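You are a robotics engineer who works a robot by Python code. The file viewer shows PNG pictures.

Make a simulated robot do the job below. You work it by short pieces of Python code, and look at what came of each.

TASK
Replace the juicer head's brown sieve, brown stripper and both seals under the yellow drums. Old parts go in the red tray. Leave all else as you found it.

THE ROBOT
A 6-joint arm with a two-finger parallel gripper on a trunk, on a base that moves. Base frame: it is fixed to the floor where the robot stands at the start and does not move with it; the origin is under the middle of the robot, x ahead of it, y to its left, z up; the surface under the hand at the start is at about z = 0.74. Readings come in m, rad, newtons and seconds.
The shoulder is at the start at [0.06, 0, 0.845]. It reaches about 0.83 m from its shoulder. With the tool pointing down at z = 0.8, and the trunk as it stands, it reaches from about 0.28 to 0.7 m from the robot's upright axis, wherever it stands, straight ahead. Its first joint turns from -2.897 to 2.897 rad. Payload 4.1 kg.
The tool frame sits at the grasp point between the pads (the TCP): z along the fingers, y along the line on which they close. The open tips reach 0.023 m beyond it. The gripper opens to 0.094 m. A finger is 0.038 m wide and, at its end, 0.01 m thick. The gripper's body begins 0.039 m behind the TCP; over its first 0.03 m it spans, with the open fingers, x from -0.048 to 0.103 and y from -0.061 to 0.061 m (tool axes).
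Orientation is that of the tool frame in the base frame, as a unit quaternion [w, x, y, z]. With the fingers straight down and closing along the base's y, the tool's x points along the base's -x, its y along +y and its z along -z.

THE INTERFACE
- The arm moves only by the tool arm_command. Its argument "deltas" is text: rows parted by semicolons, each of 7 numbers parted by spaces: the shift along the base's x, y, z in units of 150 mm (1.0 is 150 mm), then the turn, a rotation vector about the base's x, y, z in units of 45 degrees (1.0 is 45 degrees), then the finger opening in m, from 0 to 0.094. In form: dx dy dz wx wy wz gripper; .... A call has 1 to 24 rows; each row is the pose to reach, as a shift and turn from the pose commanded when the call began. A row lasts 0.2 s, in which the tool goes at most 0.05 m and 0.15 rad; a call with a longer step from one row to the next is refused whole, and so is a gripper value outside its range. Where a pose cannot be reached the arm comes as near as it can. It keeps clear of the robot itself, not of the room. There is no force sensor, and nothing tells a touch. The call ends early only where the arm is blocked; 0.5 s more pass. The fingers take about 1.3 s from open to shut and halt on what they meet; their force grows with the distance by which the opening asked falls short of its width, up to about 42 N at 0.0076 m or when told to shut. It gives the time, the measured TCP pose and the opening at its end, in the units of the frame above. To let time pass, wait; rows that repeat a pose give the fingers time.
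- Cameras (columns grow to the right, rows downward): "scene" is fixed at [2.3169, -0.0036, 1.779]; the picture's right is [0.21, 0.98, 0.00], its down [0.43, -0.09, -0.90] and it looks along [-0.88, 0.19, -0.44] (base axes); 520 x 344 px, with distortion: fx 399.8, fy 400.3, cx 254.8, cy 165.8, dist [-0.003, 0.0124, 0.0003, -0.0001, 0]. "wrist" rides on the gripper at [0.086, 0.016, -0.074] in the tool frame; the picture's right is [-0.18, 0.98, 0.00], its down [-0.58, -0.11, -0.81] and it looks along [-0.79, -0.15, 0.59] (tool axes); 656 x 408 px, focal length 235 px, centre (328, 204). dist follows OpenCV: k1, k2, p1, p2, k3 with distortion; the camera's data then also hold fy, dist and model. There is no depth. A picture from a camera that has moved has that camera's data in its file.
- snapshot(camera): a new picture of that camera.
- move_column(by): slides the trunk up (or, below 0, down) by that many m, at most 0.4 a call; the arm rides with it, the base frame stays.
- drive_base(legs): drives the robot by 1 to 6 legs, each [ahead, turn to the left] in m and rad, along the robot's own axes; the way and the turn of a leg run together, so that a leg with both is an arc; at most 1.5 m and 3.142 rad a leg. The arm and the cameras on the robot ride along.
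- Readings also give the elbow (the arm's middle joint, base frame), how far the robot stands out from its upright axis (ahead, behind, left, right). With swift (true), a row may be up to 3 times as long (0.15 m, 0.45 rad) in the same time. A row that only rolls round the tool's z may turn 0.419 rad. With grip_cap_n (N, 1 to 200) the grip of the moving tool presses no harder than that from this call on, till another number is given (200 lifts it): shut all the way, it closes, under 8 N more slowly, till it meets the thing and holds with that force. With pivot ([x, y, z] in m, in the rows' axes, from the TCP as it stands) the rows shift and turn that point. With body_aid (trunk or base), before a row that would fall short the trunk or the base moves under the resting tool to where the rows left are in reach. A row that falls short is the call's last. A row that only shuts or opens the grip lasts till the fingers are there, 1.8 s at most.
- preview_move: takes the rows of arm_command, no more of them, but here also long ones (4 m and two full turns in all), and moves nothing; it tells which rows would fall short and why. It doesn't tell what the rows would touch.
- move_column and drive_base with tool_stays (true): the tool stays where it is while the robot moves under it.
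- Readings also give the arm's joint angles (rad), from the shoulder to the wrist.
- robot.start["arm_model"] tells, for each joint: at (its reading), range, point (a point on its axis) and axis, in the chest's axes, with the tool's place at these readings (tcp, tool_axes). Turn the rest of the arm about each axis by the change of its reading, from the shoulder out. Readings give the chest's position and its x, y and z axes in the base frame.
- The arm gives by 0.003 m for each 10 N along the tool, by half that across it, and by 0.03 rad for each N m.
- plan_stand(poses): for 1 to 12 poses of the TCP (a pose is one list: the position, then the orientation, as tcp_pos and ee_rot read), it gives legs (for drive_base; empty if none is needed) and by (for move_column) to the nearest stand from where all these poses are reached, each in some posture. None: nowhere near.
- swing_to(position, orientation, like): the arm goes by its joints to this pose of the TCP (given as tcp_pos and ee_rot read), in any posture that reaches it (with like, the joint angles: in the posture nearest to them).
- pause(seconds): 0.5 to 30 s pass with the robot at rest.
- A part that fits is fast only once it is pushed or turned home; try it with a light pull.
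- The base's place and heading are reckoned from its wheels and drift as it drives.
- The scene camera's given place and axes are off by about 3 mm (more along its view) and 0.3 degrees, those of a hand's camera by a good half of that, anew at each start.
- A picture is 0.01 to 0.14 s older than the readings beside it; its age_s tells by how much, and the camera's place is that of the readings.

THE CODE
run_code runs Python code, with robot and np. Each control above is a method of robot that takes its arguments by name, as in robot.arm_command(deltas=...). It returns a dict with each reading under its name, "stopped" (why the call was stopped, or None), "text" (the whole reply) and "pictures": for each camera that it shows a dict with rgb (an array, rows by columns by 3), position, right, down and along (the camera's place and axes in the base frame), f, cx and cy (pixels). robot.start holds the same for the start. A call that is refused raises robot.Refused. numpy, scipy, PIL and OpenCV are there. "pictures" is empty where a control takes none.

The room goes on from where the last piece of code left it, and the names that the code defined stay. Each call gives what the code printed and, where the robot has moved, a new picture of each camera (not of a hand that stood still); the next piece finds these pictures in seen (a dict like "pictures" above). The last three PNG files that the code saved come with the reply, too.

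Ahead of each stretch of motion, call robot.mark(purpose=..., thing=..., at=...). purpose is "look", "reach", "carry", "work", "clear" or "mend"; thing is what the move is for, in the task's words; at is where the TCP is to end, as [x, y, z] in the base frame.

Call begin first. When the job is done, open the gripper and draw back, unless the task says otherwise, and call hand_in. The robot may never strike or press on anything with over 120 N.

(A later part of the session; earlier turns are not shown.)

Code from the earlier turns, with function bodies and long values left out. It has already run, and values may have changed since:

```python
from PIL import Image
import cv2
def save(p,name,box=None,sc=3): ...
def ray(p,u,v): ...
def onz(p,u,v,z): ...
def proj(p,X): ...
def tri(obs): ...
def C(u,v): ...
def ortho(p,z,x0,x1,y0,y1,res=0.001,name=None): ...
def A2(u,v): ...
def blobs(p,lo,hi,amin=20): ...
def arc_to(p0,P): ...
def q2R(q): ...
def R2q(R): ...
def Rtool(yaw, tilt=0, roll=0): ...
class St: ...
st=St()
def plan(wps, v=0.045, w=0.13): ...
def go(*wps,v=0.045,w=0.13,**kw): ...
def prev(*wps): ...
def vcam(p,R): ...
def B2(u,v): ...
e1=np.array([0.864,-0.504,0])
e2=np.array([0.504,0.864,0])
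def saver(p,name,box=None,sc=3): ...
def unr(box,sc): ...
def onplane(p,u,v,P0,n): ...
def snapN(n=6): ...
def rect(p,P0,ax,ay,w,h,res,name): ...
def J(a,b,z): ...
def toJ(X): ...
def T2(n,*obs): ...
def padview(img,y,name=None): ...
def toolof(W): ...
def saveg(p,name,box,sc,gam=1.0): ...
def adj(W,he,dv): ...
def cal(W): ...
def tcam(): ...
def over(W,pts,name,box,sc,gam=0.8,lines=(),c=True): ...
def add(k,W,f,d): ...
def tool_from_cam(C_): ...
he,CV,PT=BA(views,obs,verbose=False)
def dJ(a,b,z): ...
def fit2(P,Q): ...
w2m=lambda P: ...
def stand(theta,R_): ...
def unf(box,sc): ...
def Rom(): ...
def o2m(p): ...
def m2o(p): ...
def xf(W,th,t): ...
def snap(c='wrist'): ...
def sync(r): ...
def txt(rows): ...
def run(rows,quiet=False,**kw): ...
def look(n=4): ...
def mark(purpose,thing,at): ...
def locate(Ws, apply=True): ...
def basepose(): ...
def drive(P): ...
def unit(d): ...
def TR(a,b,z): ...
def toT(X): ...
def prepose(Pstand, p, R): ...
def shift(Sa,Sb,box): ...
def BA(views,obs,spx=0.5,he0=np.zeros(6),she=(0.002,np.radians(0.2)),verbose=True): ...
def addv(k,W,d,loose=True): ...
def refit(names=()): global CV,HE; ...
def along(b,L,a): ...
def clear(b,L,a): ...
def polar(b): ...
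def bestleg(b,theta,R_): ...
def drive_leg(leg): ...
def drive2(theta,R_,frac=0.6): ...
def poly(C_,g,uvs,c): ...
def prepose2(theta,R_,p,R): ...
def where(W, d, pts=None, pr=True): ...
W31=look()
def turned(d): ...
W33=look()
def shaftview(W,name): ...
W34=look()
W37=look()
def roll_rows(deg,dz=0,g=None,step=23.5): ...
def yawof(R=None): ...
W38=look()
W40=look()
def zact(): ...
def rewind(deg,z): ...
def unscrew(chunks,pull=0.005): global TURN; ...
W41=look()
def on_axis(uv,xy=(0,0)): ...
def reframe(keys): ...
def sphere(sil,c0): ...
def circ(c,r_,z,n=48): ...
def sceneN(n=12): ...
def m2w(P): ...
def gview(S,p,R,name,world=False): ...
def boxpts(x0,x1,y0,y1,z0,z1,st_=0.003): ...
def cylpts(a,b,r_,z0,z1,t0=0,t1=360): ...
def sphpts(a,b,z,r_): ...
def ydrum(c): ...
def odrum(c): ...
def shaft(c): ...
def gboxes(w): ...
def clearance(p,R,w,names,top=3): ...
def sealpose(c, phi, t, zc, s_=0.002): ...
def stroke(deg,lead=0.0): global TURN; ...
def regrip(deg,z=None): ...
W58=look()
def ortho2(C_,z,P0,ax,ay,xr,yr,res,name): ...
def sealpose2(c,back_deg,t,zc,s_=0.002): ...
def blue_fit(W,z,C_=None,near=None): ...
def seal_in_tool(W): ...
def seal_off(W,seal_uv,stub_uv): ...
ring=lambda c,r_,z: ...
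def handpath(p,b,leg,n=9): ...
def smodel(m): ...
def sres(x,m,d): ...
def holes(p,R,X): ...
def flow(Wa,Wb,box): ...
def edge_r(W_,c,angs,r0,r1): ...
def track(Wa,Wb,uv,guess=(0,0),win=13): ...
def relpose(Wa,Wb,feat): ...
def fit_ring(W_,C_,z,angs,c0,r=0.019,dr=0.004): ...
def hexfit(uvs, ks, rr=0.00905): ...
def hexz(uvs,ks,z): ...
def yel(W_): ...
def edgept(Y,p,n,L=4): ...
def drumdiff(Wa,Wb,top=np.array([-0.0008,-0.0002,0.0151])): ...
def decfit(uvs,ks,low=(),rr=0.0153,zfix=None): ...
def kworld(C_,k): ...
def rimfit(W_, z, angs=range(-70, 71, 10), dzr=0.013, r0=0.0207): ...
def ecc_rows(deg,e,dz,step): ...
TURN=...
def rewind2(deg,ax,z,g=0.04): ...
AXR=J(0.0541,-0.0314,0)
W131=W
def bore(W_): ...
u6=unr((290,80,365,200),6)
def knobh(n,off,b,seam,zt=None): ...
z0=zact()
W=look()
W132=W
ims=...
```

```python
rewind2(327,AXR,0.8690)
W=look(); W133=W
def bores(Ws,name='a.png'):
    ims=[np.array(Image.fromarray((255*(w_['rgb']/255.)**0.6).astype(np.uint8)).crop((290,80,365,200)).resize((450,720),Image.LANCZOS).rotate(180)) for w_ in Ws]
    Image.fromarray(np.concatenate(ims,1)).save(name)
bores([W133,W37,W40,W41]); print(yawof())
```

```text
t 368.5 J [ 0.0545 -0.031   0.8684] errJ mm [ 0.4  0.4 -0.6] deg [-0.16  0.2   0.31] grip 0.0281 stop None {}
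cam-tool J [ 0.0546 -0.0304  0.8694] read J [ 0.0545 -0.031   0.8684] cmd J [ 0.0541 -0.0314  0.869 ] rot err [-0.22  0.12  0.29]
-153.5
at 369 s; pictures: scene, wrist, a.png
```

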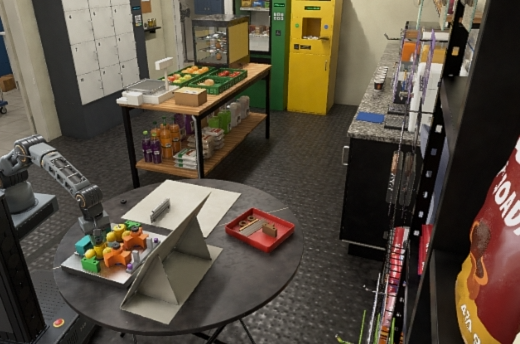

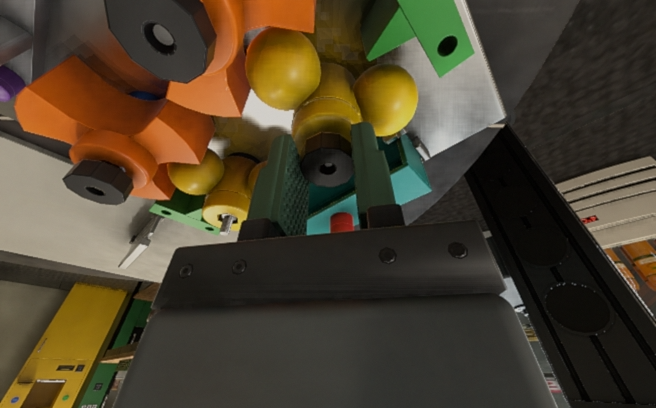

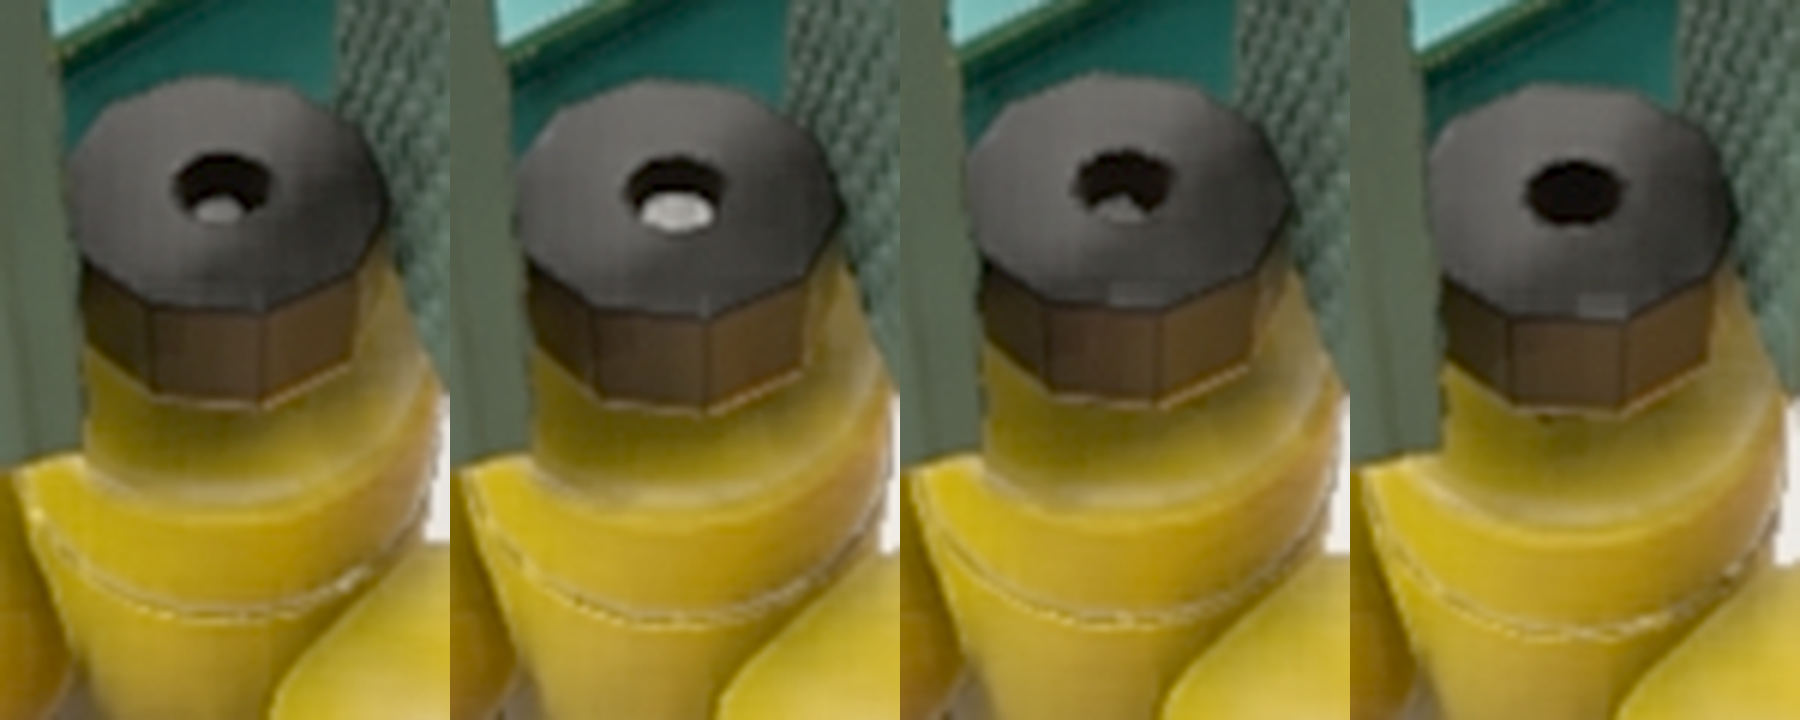

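```python
r=stroke(-324,lead=-0.0005)
rewind2(216,AXR,0.8675)
W=look(); W134=W
bores([W134,W31,W33,W34]); print(yawof(),TURN)
```

```text
t 371.9 J [ 0.0548 -0.0311  0.8674] errJ mm [0.7 0.3 0.2] deg [ 0.    0.   -0.03] grip 0.0281 stop None {}
t 376.0 J [ 0.0544 -0.0302  0.8677] errJ mm [0.3 1.2 0.2] deg [ 0.25 -0.07  0.21] grip 0.0267 stop None {}
cam-tool J [ 0.0539 -0.0329  0.8674] read J [ 0.0544 -0.0302  0.8677] cmd J [ 0.0541 -0.0314  0.8675] rot err [ 0.26 -0.05  0.36]
98.50000000000001 -972
at 376 s; pictures: scene, wrist, a.png
```

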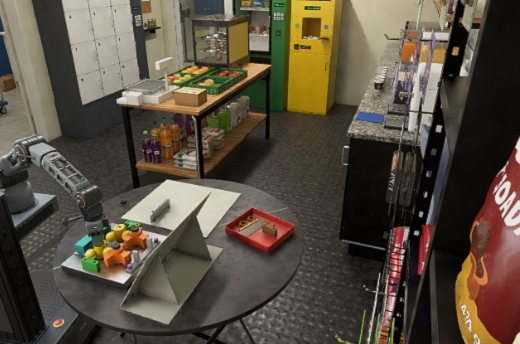

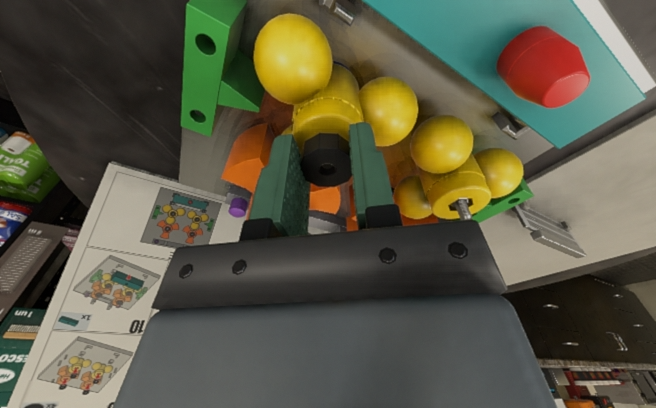

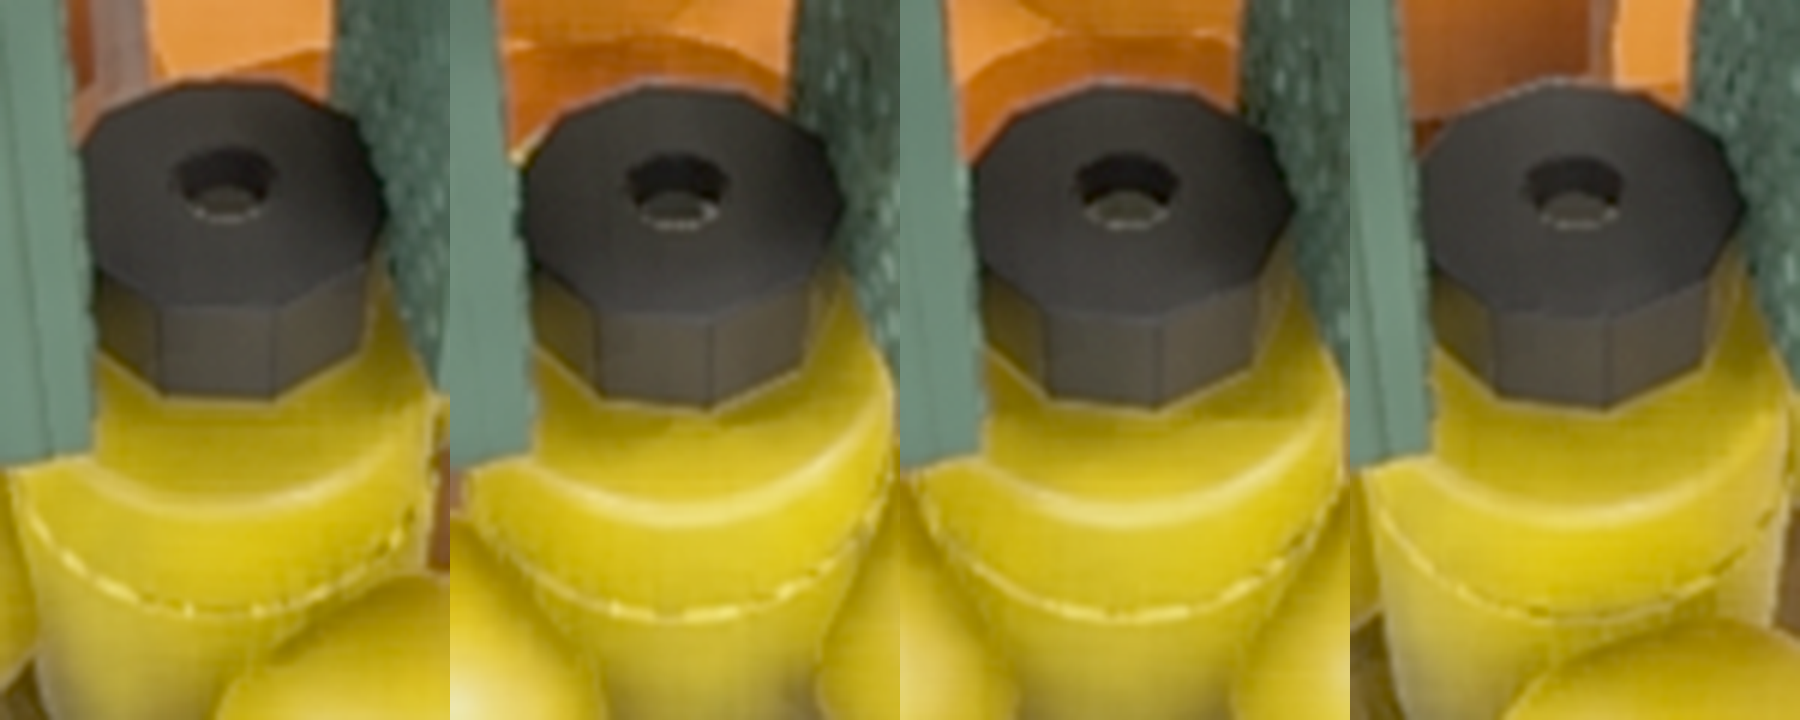

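```python
def kang(W0,W1):
    # sideways shift of the knob's front edges between two pictures, as an angle in the hand (deg)
    g=lambda W_:cv2.resize(W_['rgb'].astype(np.float32).mean(2),None,fx=4,fy=4,interpolation=cv2.INTER_CUBIC)[136*4:145*4,310*4:345*4].mean(0)
    a,b=[np.gradient(np.gradient(np.convolve(g(w),np.ones(5)/5,'same')))[8:-8] for w in(W0,W1)]
    sh=np.arange(-36,37); c=[(a*np.roll(b,-k)).sum() for k in sh]; return sh[np.argmax(c)]/4/0.52
def tighten(chunks,Wref):
    for c in chunks:
        r=stroke(-c); er=np.degrees((Rom()*q2R(r['ee_rot'])*st.R.inv()).as_rotvec())[2]; Wn=snap(); sl=kang(Wref,Wn)
        print('   TURN',TURN,'wrist lag',round(er,2),'slip',round(sl,1),'grip',r['gripper_width'])
        if er>0.9 or abs(sl)>3 or abs(r['gripper_width']-g0)>0.0004: return True
    return False
g0=st.r['gripper_width']
tighten([69,23,23,23,23,23],W134)
W=look(); W135=W
bores([W134,W135,W31])
```

```text
t 377.1 J [ 0.0548 -0.0301  0.8675] errJ mm [0.7 1.3 0.3] deg [ 0.07 -0.34 -0.05] grip 0.0267 stop None {}
   TURN -1041 wrist lag -0.05 slip 0.0 grip 0.0267
t 377.7 J [ 0.055  -0.0302  0.8674] errJ mm [0.9 1.2 0.3] deg [-0.11 -0.23 -0.23] grip 0.0267 stop None {}
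   TURN -1064 wrist lag -0.23 slip 0.0 grip 0.0267
t 378.3 J [ 0.055  -0.0303  0.8673] errJ mm [0.9 1.1 0.3] deg [-0.25 -0.07  0.62] grip 0.0267 stop None {}
   TURN -1087 wrist lag 0.62 slip -0.5 grip 0.0267
t 378.9 J [ 0.0539 -0.0303  0.8675] errJ mm [-0.2  1.1  0.6] deg [-0.26 -0.02  0.94] grip 0.0287 stop None {}
   TURN -1110 wrist lag 0.94 slip 17.3 grip 0.0287
cam-tool J [ 0.0523 -0.0295  0.8675] read J [ 0.0539 -0.0303  0.8675] cmd J [ 0.0541 -0.0314  0.8669] rot err [-0.15 -0.03  1.02]
at 379 s; pictures: scene, wrist, a.png
```

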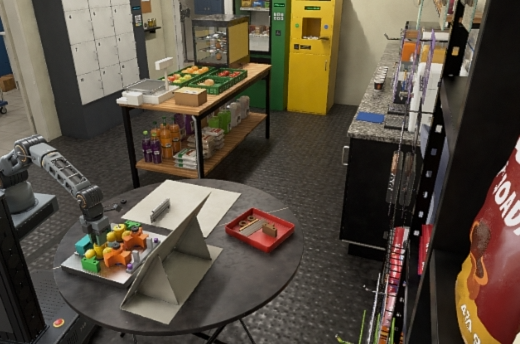

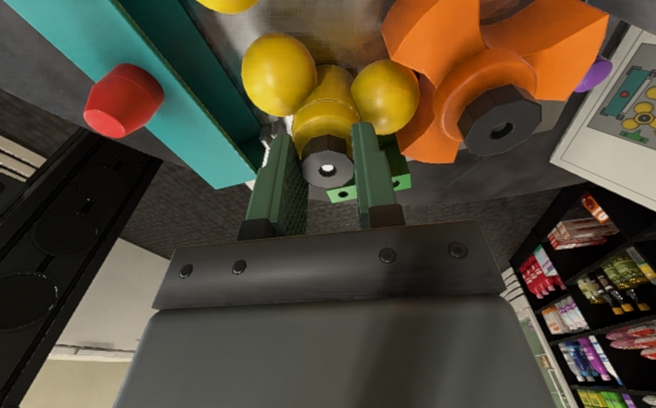

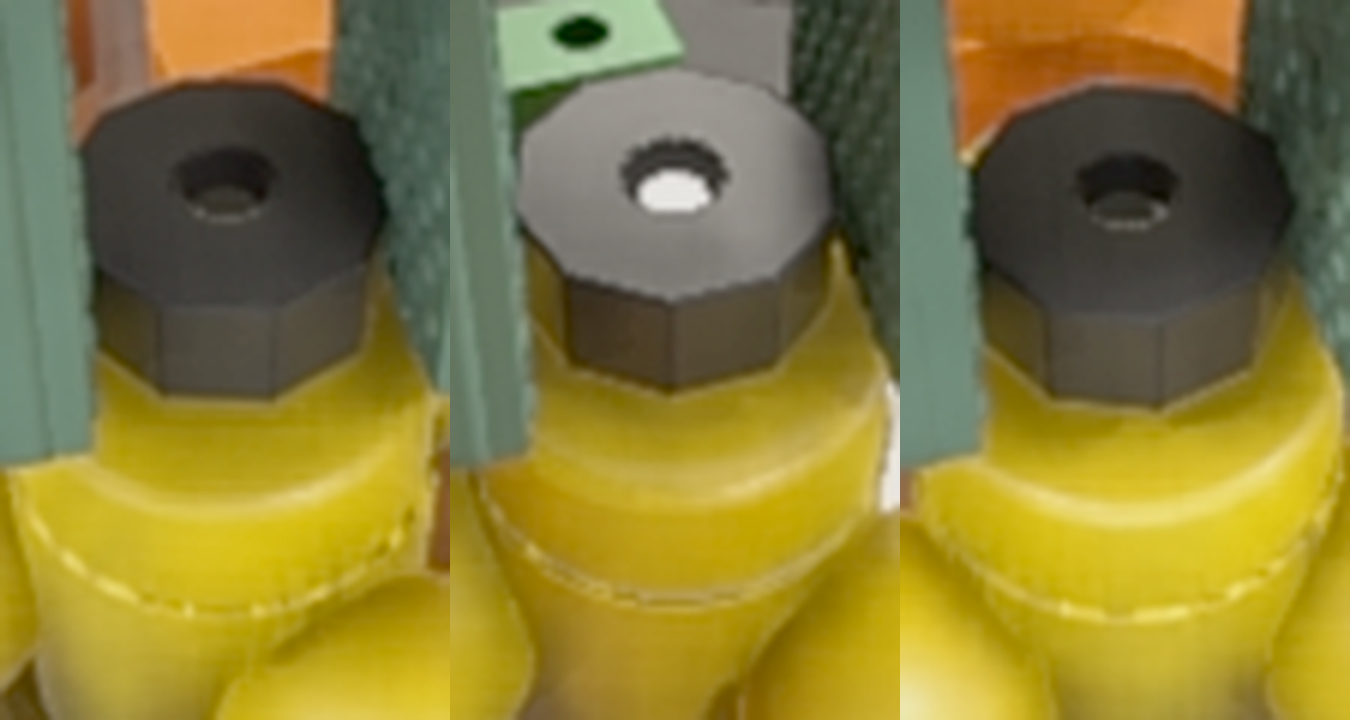

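```python
p=st.p.copy(); p[2]=0.8675
mark('clear','right drum knob',p+[0,0,0.04])
go((p,None,0.042),quiet=True)
pK=np.r_[PT['knobL'][:2]+[0.0025,-0.0005],0.771]
mark('reach','left drum knob',pK)
wps=[(p+[0,0,0.025],None,None,0.025),(p-0.04*e1-0.02*e2+[0,0,0.04],Rtool(-25),None),(J(-0.17,-0.15,0.895),Rtool(35),None),(pK+[0.02,-0.01,0.065],Rtool(92),None),(pK+[0,0,0.028],Rtool(98),0.042,0.03)]
prev(*[w_[:2] for w_ in wps])
go(*wps,v=0.045,w=0.145)
W=look(); W136=W
over(W,[PT['knobL']],'a.png',(280,95,380,195),10,gam=0.45)
```

```text
every row is in reach
t 384.1 J [-0.3502 -0.2358  0.7982] errJ mm [ 1.3 -0.8 -0.8] deg [ 0.17 -0.32  0.3 ] grip 0.0428 stop None {}
cam-tool J [-0.3503 -0.2355  0.8002] read J [-0.3502 -0.2358  0.7982] cmd J [-0.3515 -0.235   0.799 ] rot err [ 0.15 -0.29  0.07]
at 384 s; pictures: scene, wrist, a.png
```

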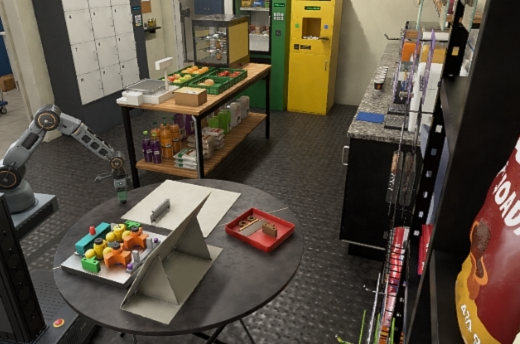

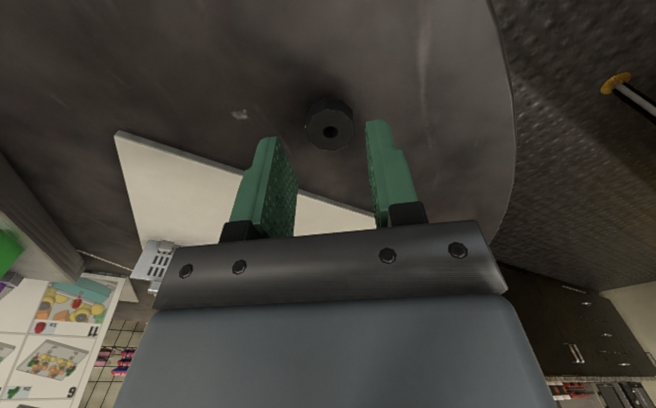

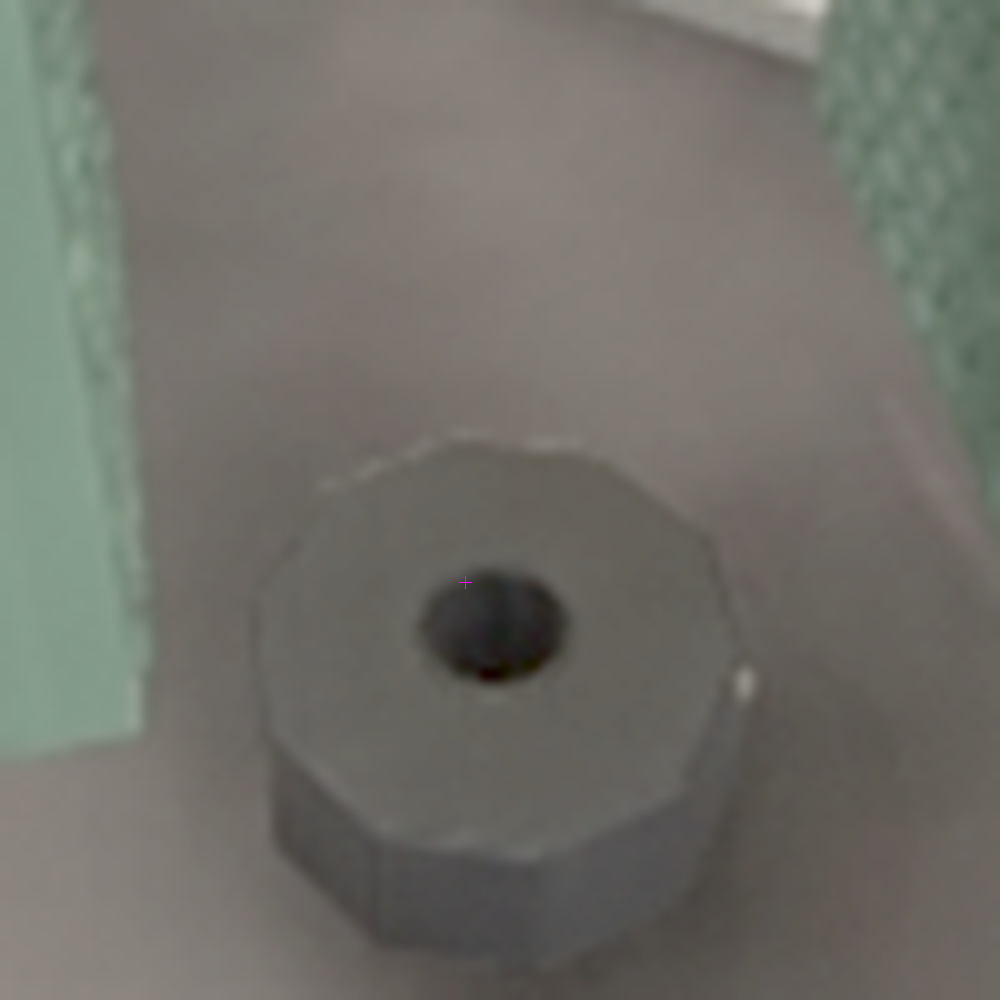

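```python
ua=unr((280,95,380,195),10)
U=[ua(*q) for q in [(537,856),(376,836),(270,738),(257,605),(325,487),(461,430),(603,456),(708,540),(747,665),(685,785)]]; Lw=[(0,ua(537,968)),(1,ua(381,945)),(2,ua(277,850))]
k=decfit(U,range(10),Lw,rr=0.0148); zt=(toolof(W)[0][2]+W['tcp'][2])/2; print('top',zt-k[2])
pK=st.p+st.R.apply([k[0]-0.0003,k[1],k[2]-0.0135])
mark('reach','left drum knob',pK)
go((pK+[0,0,0.012],Rtool(98-np.degrees(k[3])),0.04,0.02),(pK,None,None,0.012))
go((None,None,0.0))
W=look(); W137=W
over(W,[],'a.png',(280,115,380,215),10,gam=0.45)
```

```text
centre [0.002  0.0021 0.042 ] deg 1.1 h 0.0113 r 0.0148 res 1.0
top 0.7571846618714467
t 385.0 J [-0.3531 -0.2369  0.7694] errJ mm [-1.   0.7 -1.1] deg [-0.24 -0.08 -0.03] grip 0.04 stop None {}
t 386.0 J [-0.353  -0.237   0.7693] errJ mm [-1.   0.6 -1.2] deg [-0.24 -0.08 -0.03] grip 0.0269 stop None {}
cam-tool J [-0.3522 -0.2381  0.7705] read J [-0.353  -0.237   0.7693] cmd J [-0.352  -0.2376  0.7705] rot err [-0.27 -0.15  0.04]
at 386 s; pictures: scene, wrist, a.png
```

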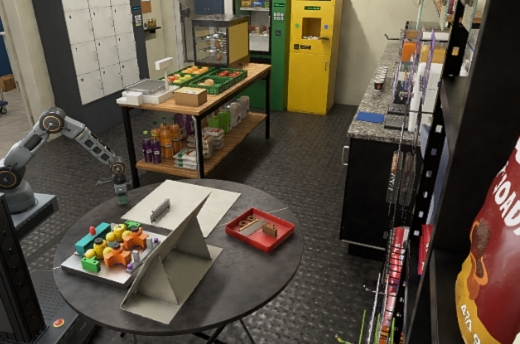

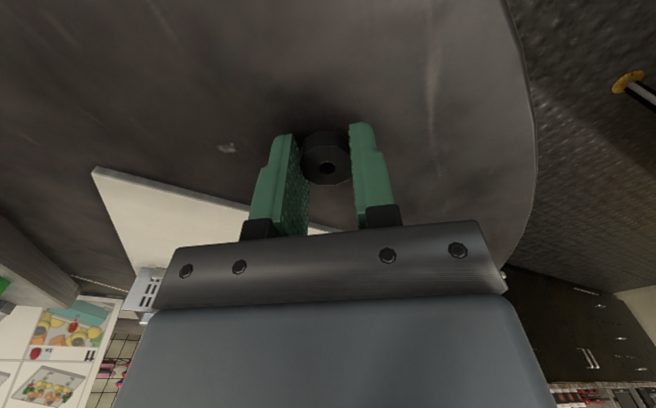

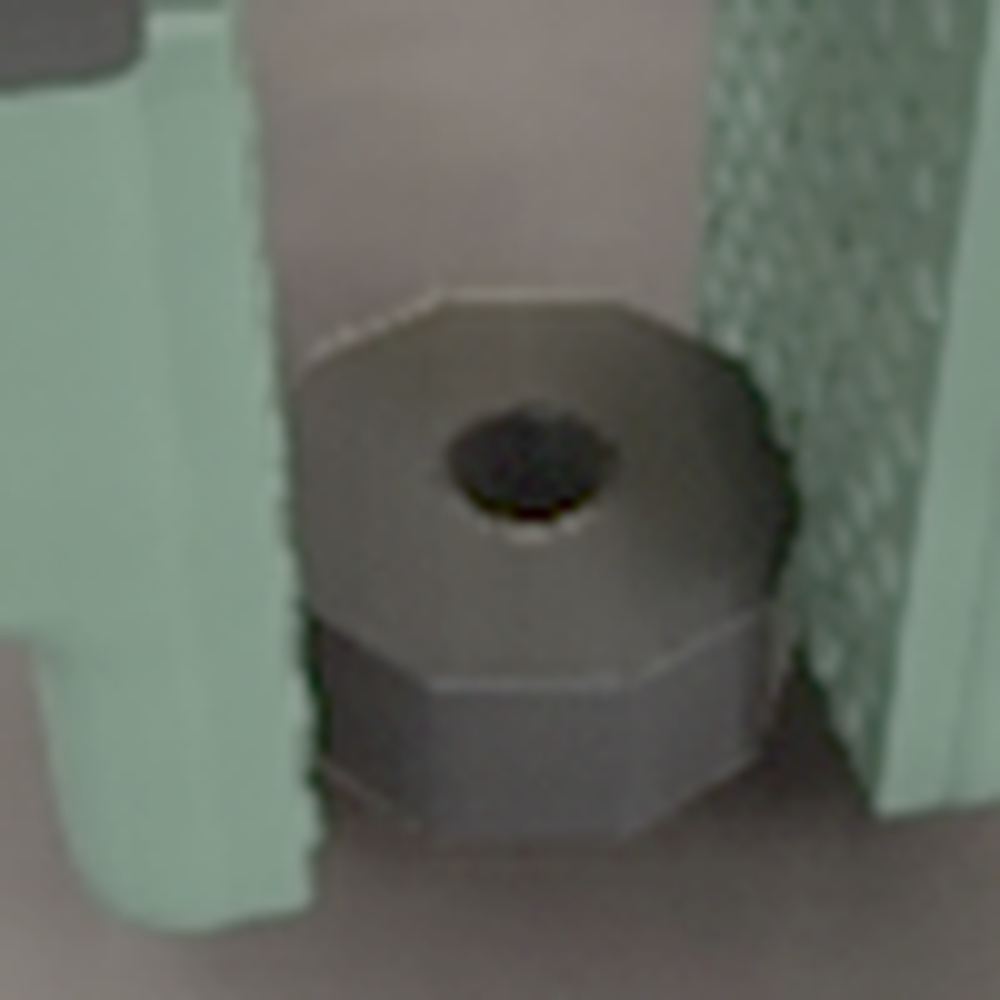

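```python
ub=unr((280,115,380,215),10)
UL=[ub(*q) for q in [(626,684),(436,683),(438,293),(612,297),(745,365),(772,603)]]; LL=[(0,ub(623,836)),(1,ub(435,833)),(9,ub(758,752))]
kL=decfit(UL,[0,1,5,6,7,9],LL,rr=0.0148)
RK=Rtool(219); ph=J(-0.0625,-0.0305,0.8995)-RK.apply([0.001,0,0])
mark('carry','left drum knob',J(-0.0625,-0.0305,0.869))
wps=[(st.p+[0,0,0.035],Rtool(103),None,0.03),(J(-0.31,-0.21,0.87),Rtool(128),None),(J(-0.2,-0.13,0.915),Rtool(170),None),(J(-0.085,-0.045,0.918),Rtool(212),None),(ph+[0,0,0.008],RK,None,0.025),(ph,RK,None,0.012)]
prev(*[w_[:2] for w_ in wps])
go(*wps,v=0.045,w=0.145)
W=look(); W138=W
over(W,[],'a.png',(300,95,360,145),16,gam=0.9)
over(W,[],'b.png',(280,115,380,215),10,gam=0.55)
over(W58,[],'c.png',(280,95,380,195),10,gam=0.65)
print({k:v for k,v in st.r.items() if 'joint' in k})
```

```text
centre [0.0017 0.0002 0.0131] deg -7.2 h 0.0114 r 0.0148 res 0.9
every row is in reach
t 390.7 J [-0.0623 -0.0313  0.8981] errJ mm [ 0.6  0.2 -1.4] deg [-0.11 -0.03  0.32] grip 0.0269 stop None {}
cam-tool J [-0.0626 -0.0309  0.899 ] read J [-0.0623 -0.0313  0.8981] cmd J [-0.0629 -0.0315  0.8995] rot err [-0.03  0.09  0.21]
{'joint angles': [1.751, 0.756, 0.0, 1.227, 0.0, 1.159, -2.815], "joints allow a turn about the tool's z of": [5.76, -0.175]}
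at 391 s; pictures: scene, wrist, a.png, b.png, c.png
```

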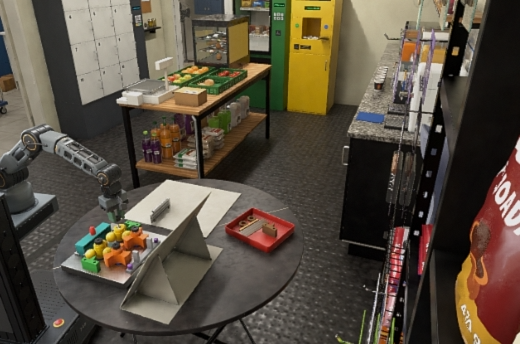

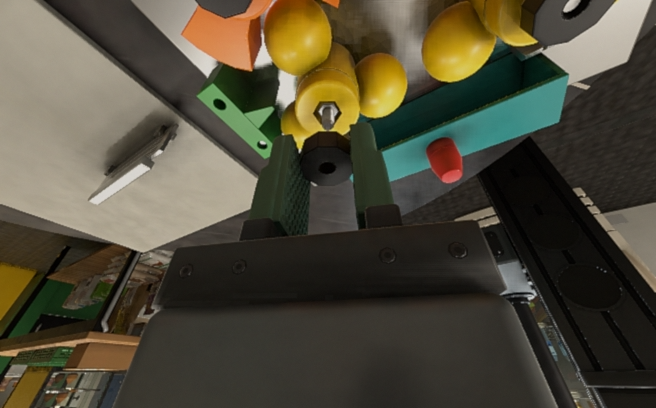

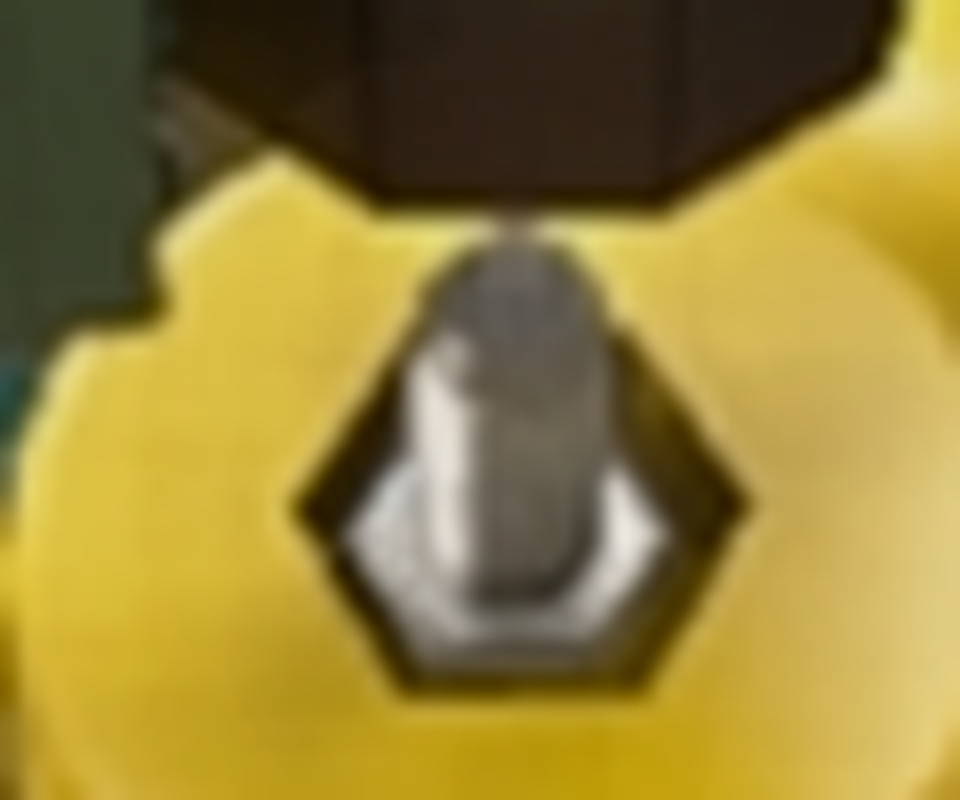

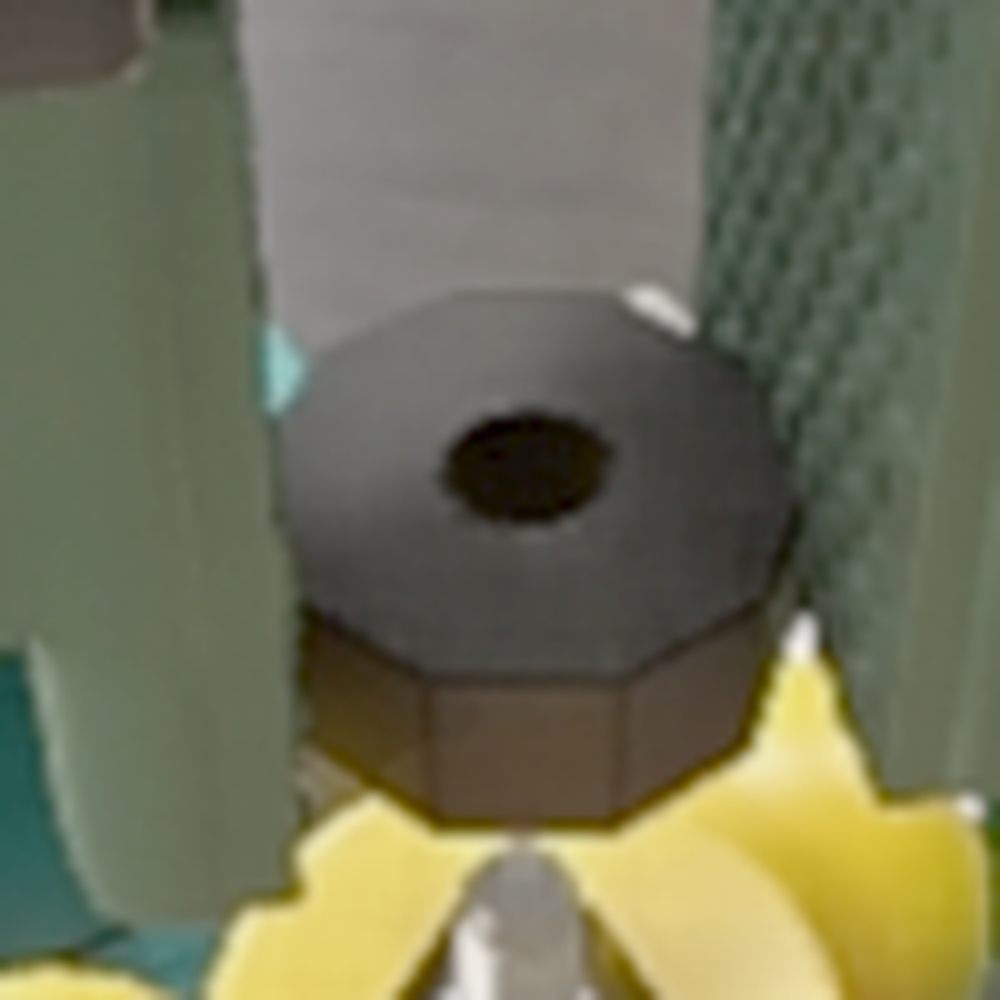

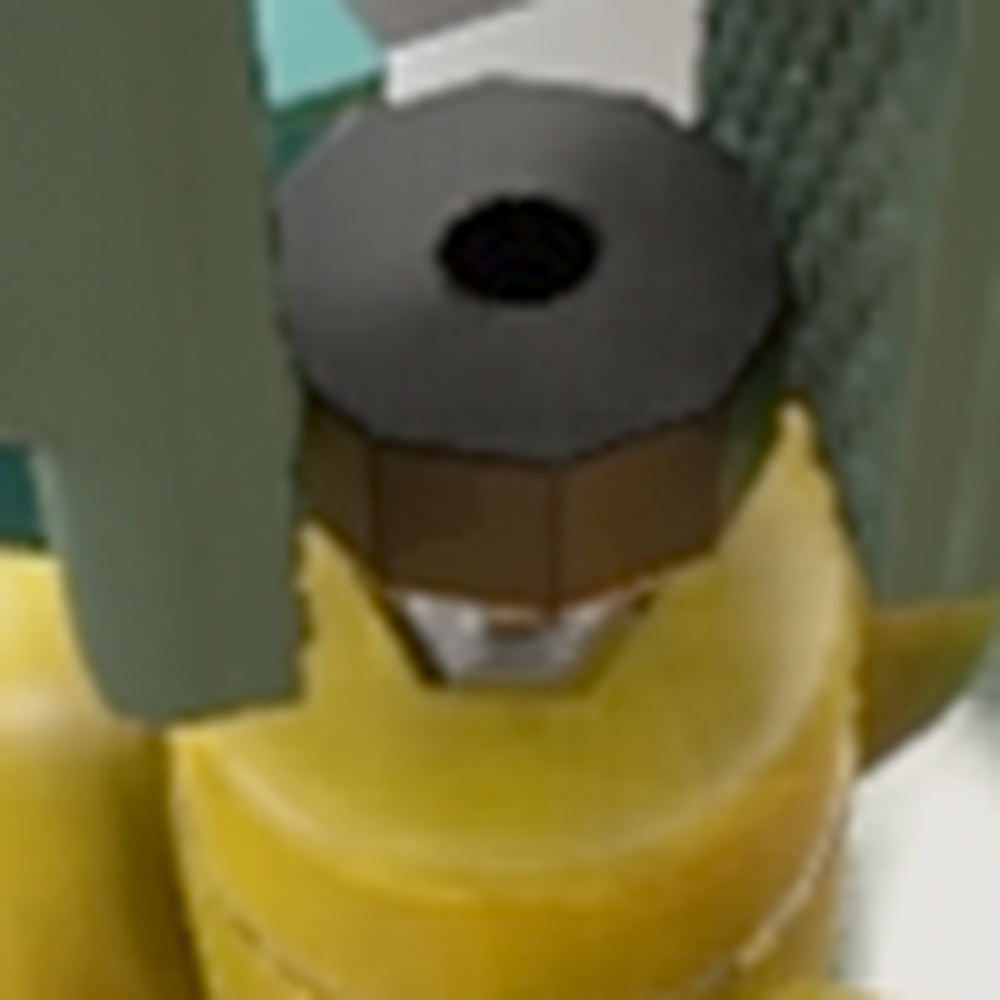

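```python
u16=unr((300,95,360,145),16); T=tcam(); zt=(toolof(W)[0][2]+W['tcp'][2])/2
sL=onz(T,*u16(510,295),zt-0.8498); hL,aL=hexz([u16(648,701),u16(396,701),u16(290,508),u16(755,505)],[0,1,2,5],zt-0.8357); print('stub',sL,'stub-hex',sL-hL)
kL=decfit([ub(*q) for q in [(624,681),(431,682),(445,291),(620,291),(750,368),(770,600)]],[0,1,5,6,7,9],[(0,ub(620,830)),(1,ub(436,829)),(9,ub(750,752))],rr=0.0148)
d=sL[:2]-(kL[:2]-[-0.0002,0.00045]); print(d)
p=st.p+st.R.apply([d[0],d[1],0])
go((np.r_[p[:2],0.8825],None,None,0.007))
W=look(); W139=W
over(W,[],'a.png',(300,100,360,150),16,gam=0.8)
```

```text
centre 0.0012 0.0001 r 0.00952 deg -19.4
stub [0.0012 0.0006 0.0488] stub-hex [-0.0001  0.0005 -0.0141]
centre [ 0.0012 -0.      0.0134] deg -6.2 h 0.0114 r 0.0148 res 0.9
[-0.0002  0.001 ]
t 391.6 J [-0.0612 -0.0327  0.8799] errJ mm [ 0.8 -0.6 -2.6] deg [-0.11 -0.03  0.21] grip 0.0269 stop None {}
cam-tool J [-0.0605 -0.0314  0.8815] read J [-0.0612 -0.0327  0.8799] cmd J [-0.062  -0.0321  0.8825] rot err [-0.06  0.    0.18]
at 392 s; pictures: scene, wrist, a.png
```

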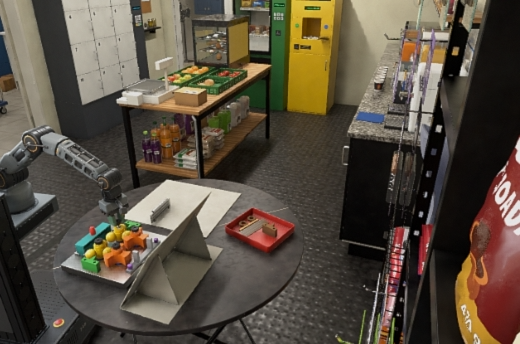

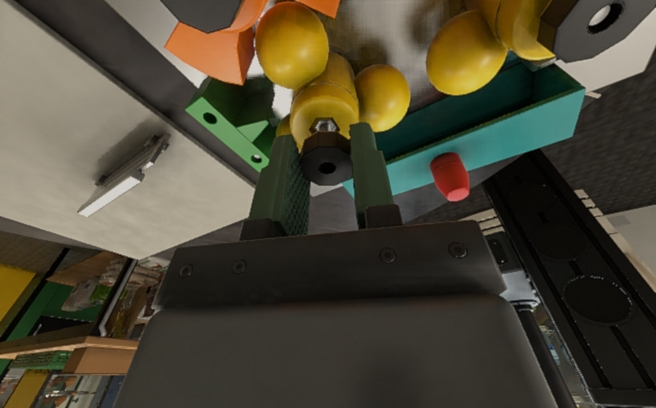

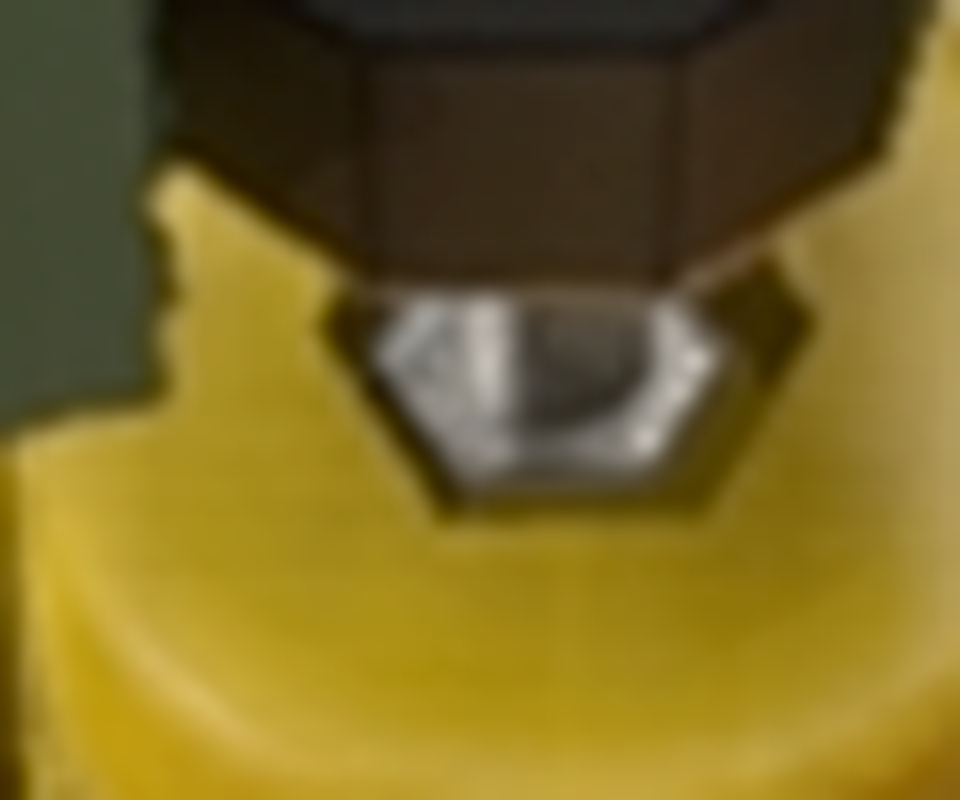

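```python
u16b=unr((300,100,360,150),16); zt=(toolof(W)[0][2]+W['tcp'][2])/2
h2,_=hexz([u16b(712,522),u16b(438,524),u16b(322,320),u16b(818,315)],[0,1,2,5],zt-0.8357)
s2=h2[:2]+(sL-hL)[:2]; d=s2-(kL[:2]-[-0.0002,0.00045]); print(zt,s2,d)
# W58 reference: knob on the stub
ua=unr((280,95,380,195),10)
k58=decfit([ua(*q) for q in [(556,465),(375,440),(350,120),(493,74),(646,97),(790,290),(722,412)]],[0,1,4,5,6,8,9],[(0,ua(553,608)),(1,ua(382,582)),(9,ua(714,553))],rr=0.0148)
z58=(toolof(W58)[0][2]+W58['tcp'][2])/2
h58,_=hexz([ua(595,693),ua(421,688),ua(657,600)][:2],[0,1],z58-0.8357); print(k58[:2]-h58[:2], 'now knob-hex',kL[:2]-h2[:2])
```

```text
centre 0.0019 -0.0016 r 0.00958 deg -19.8
0.8807215117524392 [ 0.0019 -0.0011] [ 0.0005 -0.0006]
centre [-0.0019 -0.0002  0.0153] deg 4.3 h 0.0111 r 0.0148 res 0.6
centre -0.0024 0.0002 r 0.01007 deg -17.31
[ 0.0005 -0.0004] now knob-hex [-0.0007  0.0015]
at 392 s; pictures: none, as the robot has not moved
```

```python
p=st.p+st.R.apply([0.0005,-0.0009,0])
r=go((np.r_[p[:2],0.8825],None,None),(np.r_[p[:2],0.8765],None,None,0.003))
lag=zact()-st.p[2]; print('lag',lag)
if lag<0.0012:
    r=go((np.r_[p[:2],0.8685],None,None,0.004))
W=look(); W140=W
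over(W,[],'a.png',(280,95,380,195),10,gam=0.65)
```

```text
t 392.6 J [-0.0616 -0.0318  0.8746] errJ mm [ 1.  -0.5 -1.9] deg [-0.08 -0.14  0.21] grip 0.0269 stop None {}
lag -0.0009557278952035952
t 393.3 J [-0.0624 -0.03    0.8694] errJ mm [0.3 1.3 0.9] deg [ 0.03 -0.11  0.21] grip 0.0269 stop None {}
cam-tool J [-0.061  -0.0295  0.8716] read J [-0.0624 -0.03    0.8694] cmd J [-0.0627 -0.0313  0.8685] rot err [-0.12 -0.09  0.22]
at 393 s; pictures: scene, wrist, a.png
```

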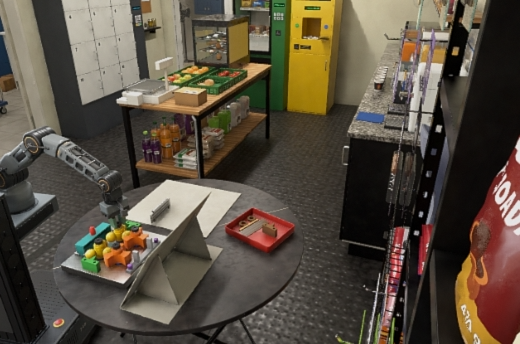

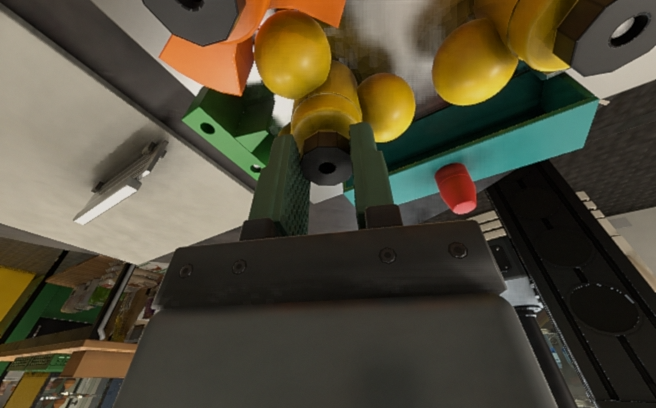

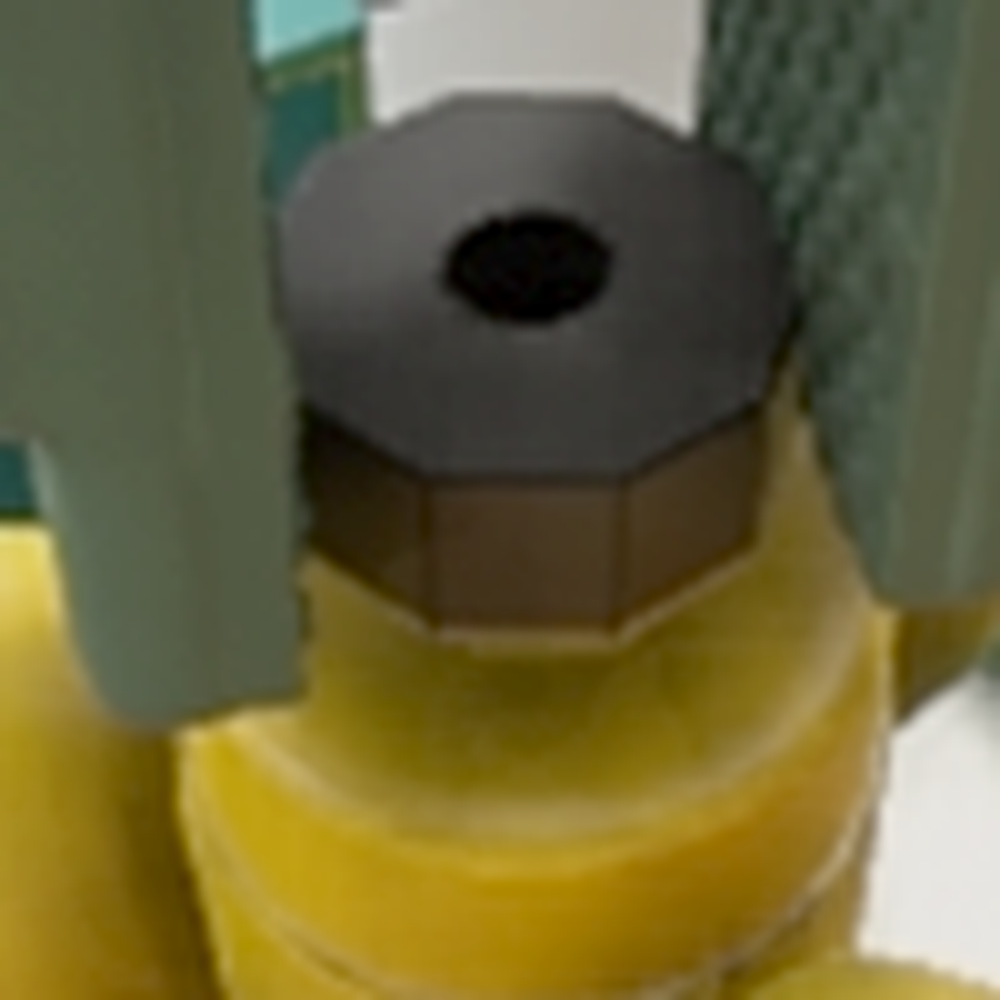

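```python
PITCH=0.00115
mark('work','left drum knob',J(-0.062,-0.0297,0.867))
AXL=J(-0.0620,-0.0297,0)
r=run(ecc_rows(-324,(0.0013,0),-0.0009,23.2)); TURN=-324
W=look(); W141=W
rewind2(324+5,AXL,0.8700)
W=look(); W142=W
r=stroke(-324,lead=-0.0008)
rewind2(324,AXL,0.8690)
W=look(); W143=W
bores([W140,W142,W143,W133]); print(yawof(),{k:v for k,v in st.r.items() if 'allow' in k})
```

```text
t 396.6 J [-0.0606 -0.0316  0.8692] errJ mm [ 1.2 -0.3  1.6] deg [0.25 0.04 0.09] grip 0.0268 stop None {}
cam-tool J [-0.061  -0.031   0.8695] read J [-0.0606 -0.0316  0.8692] cmd J [-0.0619 -0.0313  0.8676] rot err [ 0.25 -0.05  0.27]
t 401.6 J [-0.0614 -0.0309  0.8697] errJ mm [ 0.6 -1.2 -0.3] deg [-0.04  0.11  0.19] grip 0.0283 stop None {}
cam-tool J [-0.0629 -0.0281  0.8697] read J [-0.0614 -0.0309  0.8697] cmd J [-0.062  -0.0297  0.87  ] rot err [-0.05  0.11  0.3 ]
t 405.2 J [-0.0619 -0.0299  0.8679] errJ mm [ 0.2 -0.2 -0.3] deg [-0.14  0.18  0.12] grip 0.0283 stop None {}
t 410.0 J [-0.0623 -0.0308  0.8684] errJ mm [-0.3 -1.  -0.6] deg [-0.22 -0.08  0.04] grip 0.0288 stop None {}
cam-tool J [-0.0613 -0.0306  0.8685] read J [-0.0623 -0.0308  0.8684] cmd J [-0.062  -0.0297  0.869 ] rot err [-0.15 -0.1   0.08]
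-136.0 {"joints allow a turn about the tool's z of": [5.76, 0.0]}
at 410 s; pictures: scene, wrist, a.png
```

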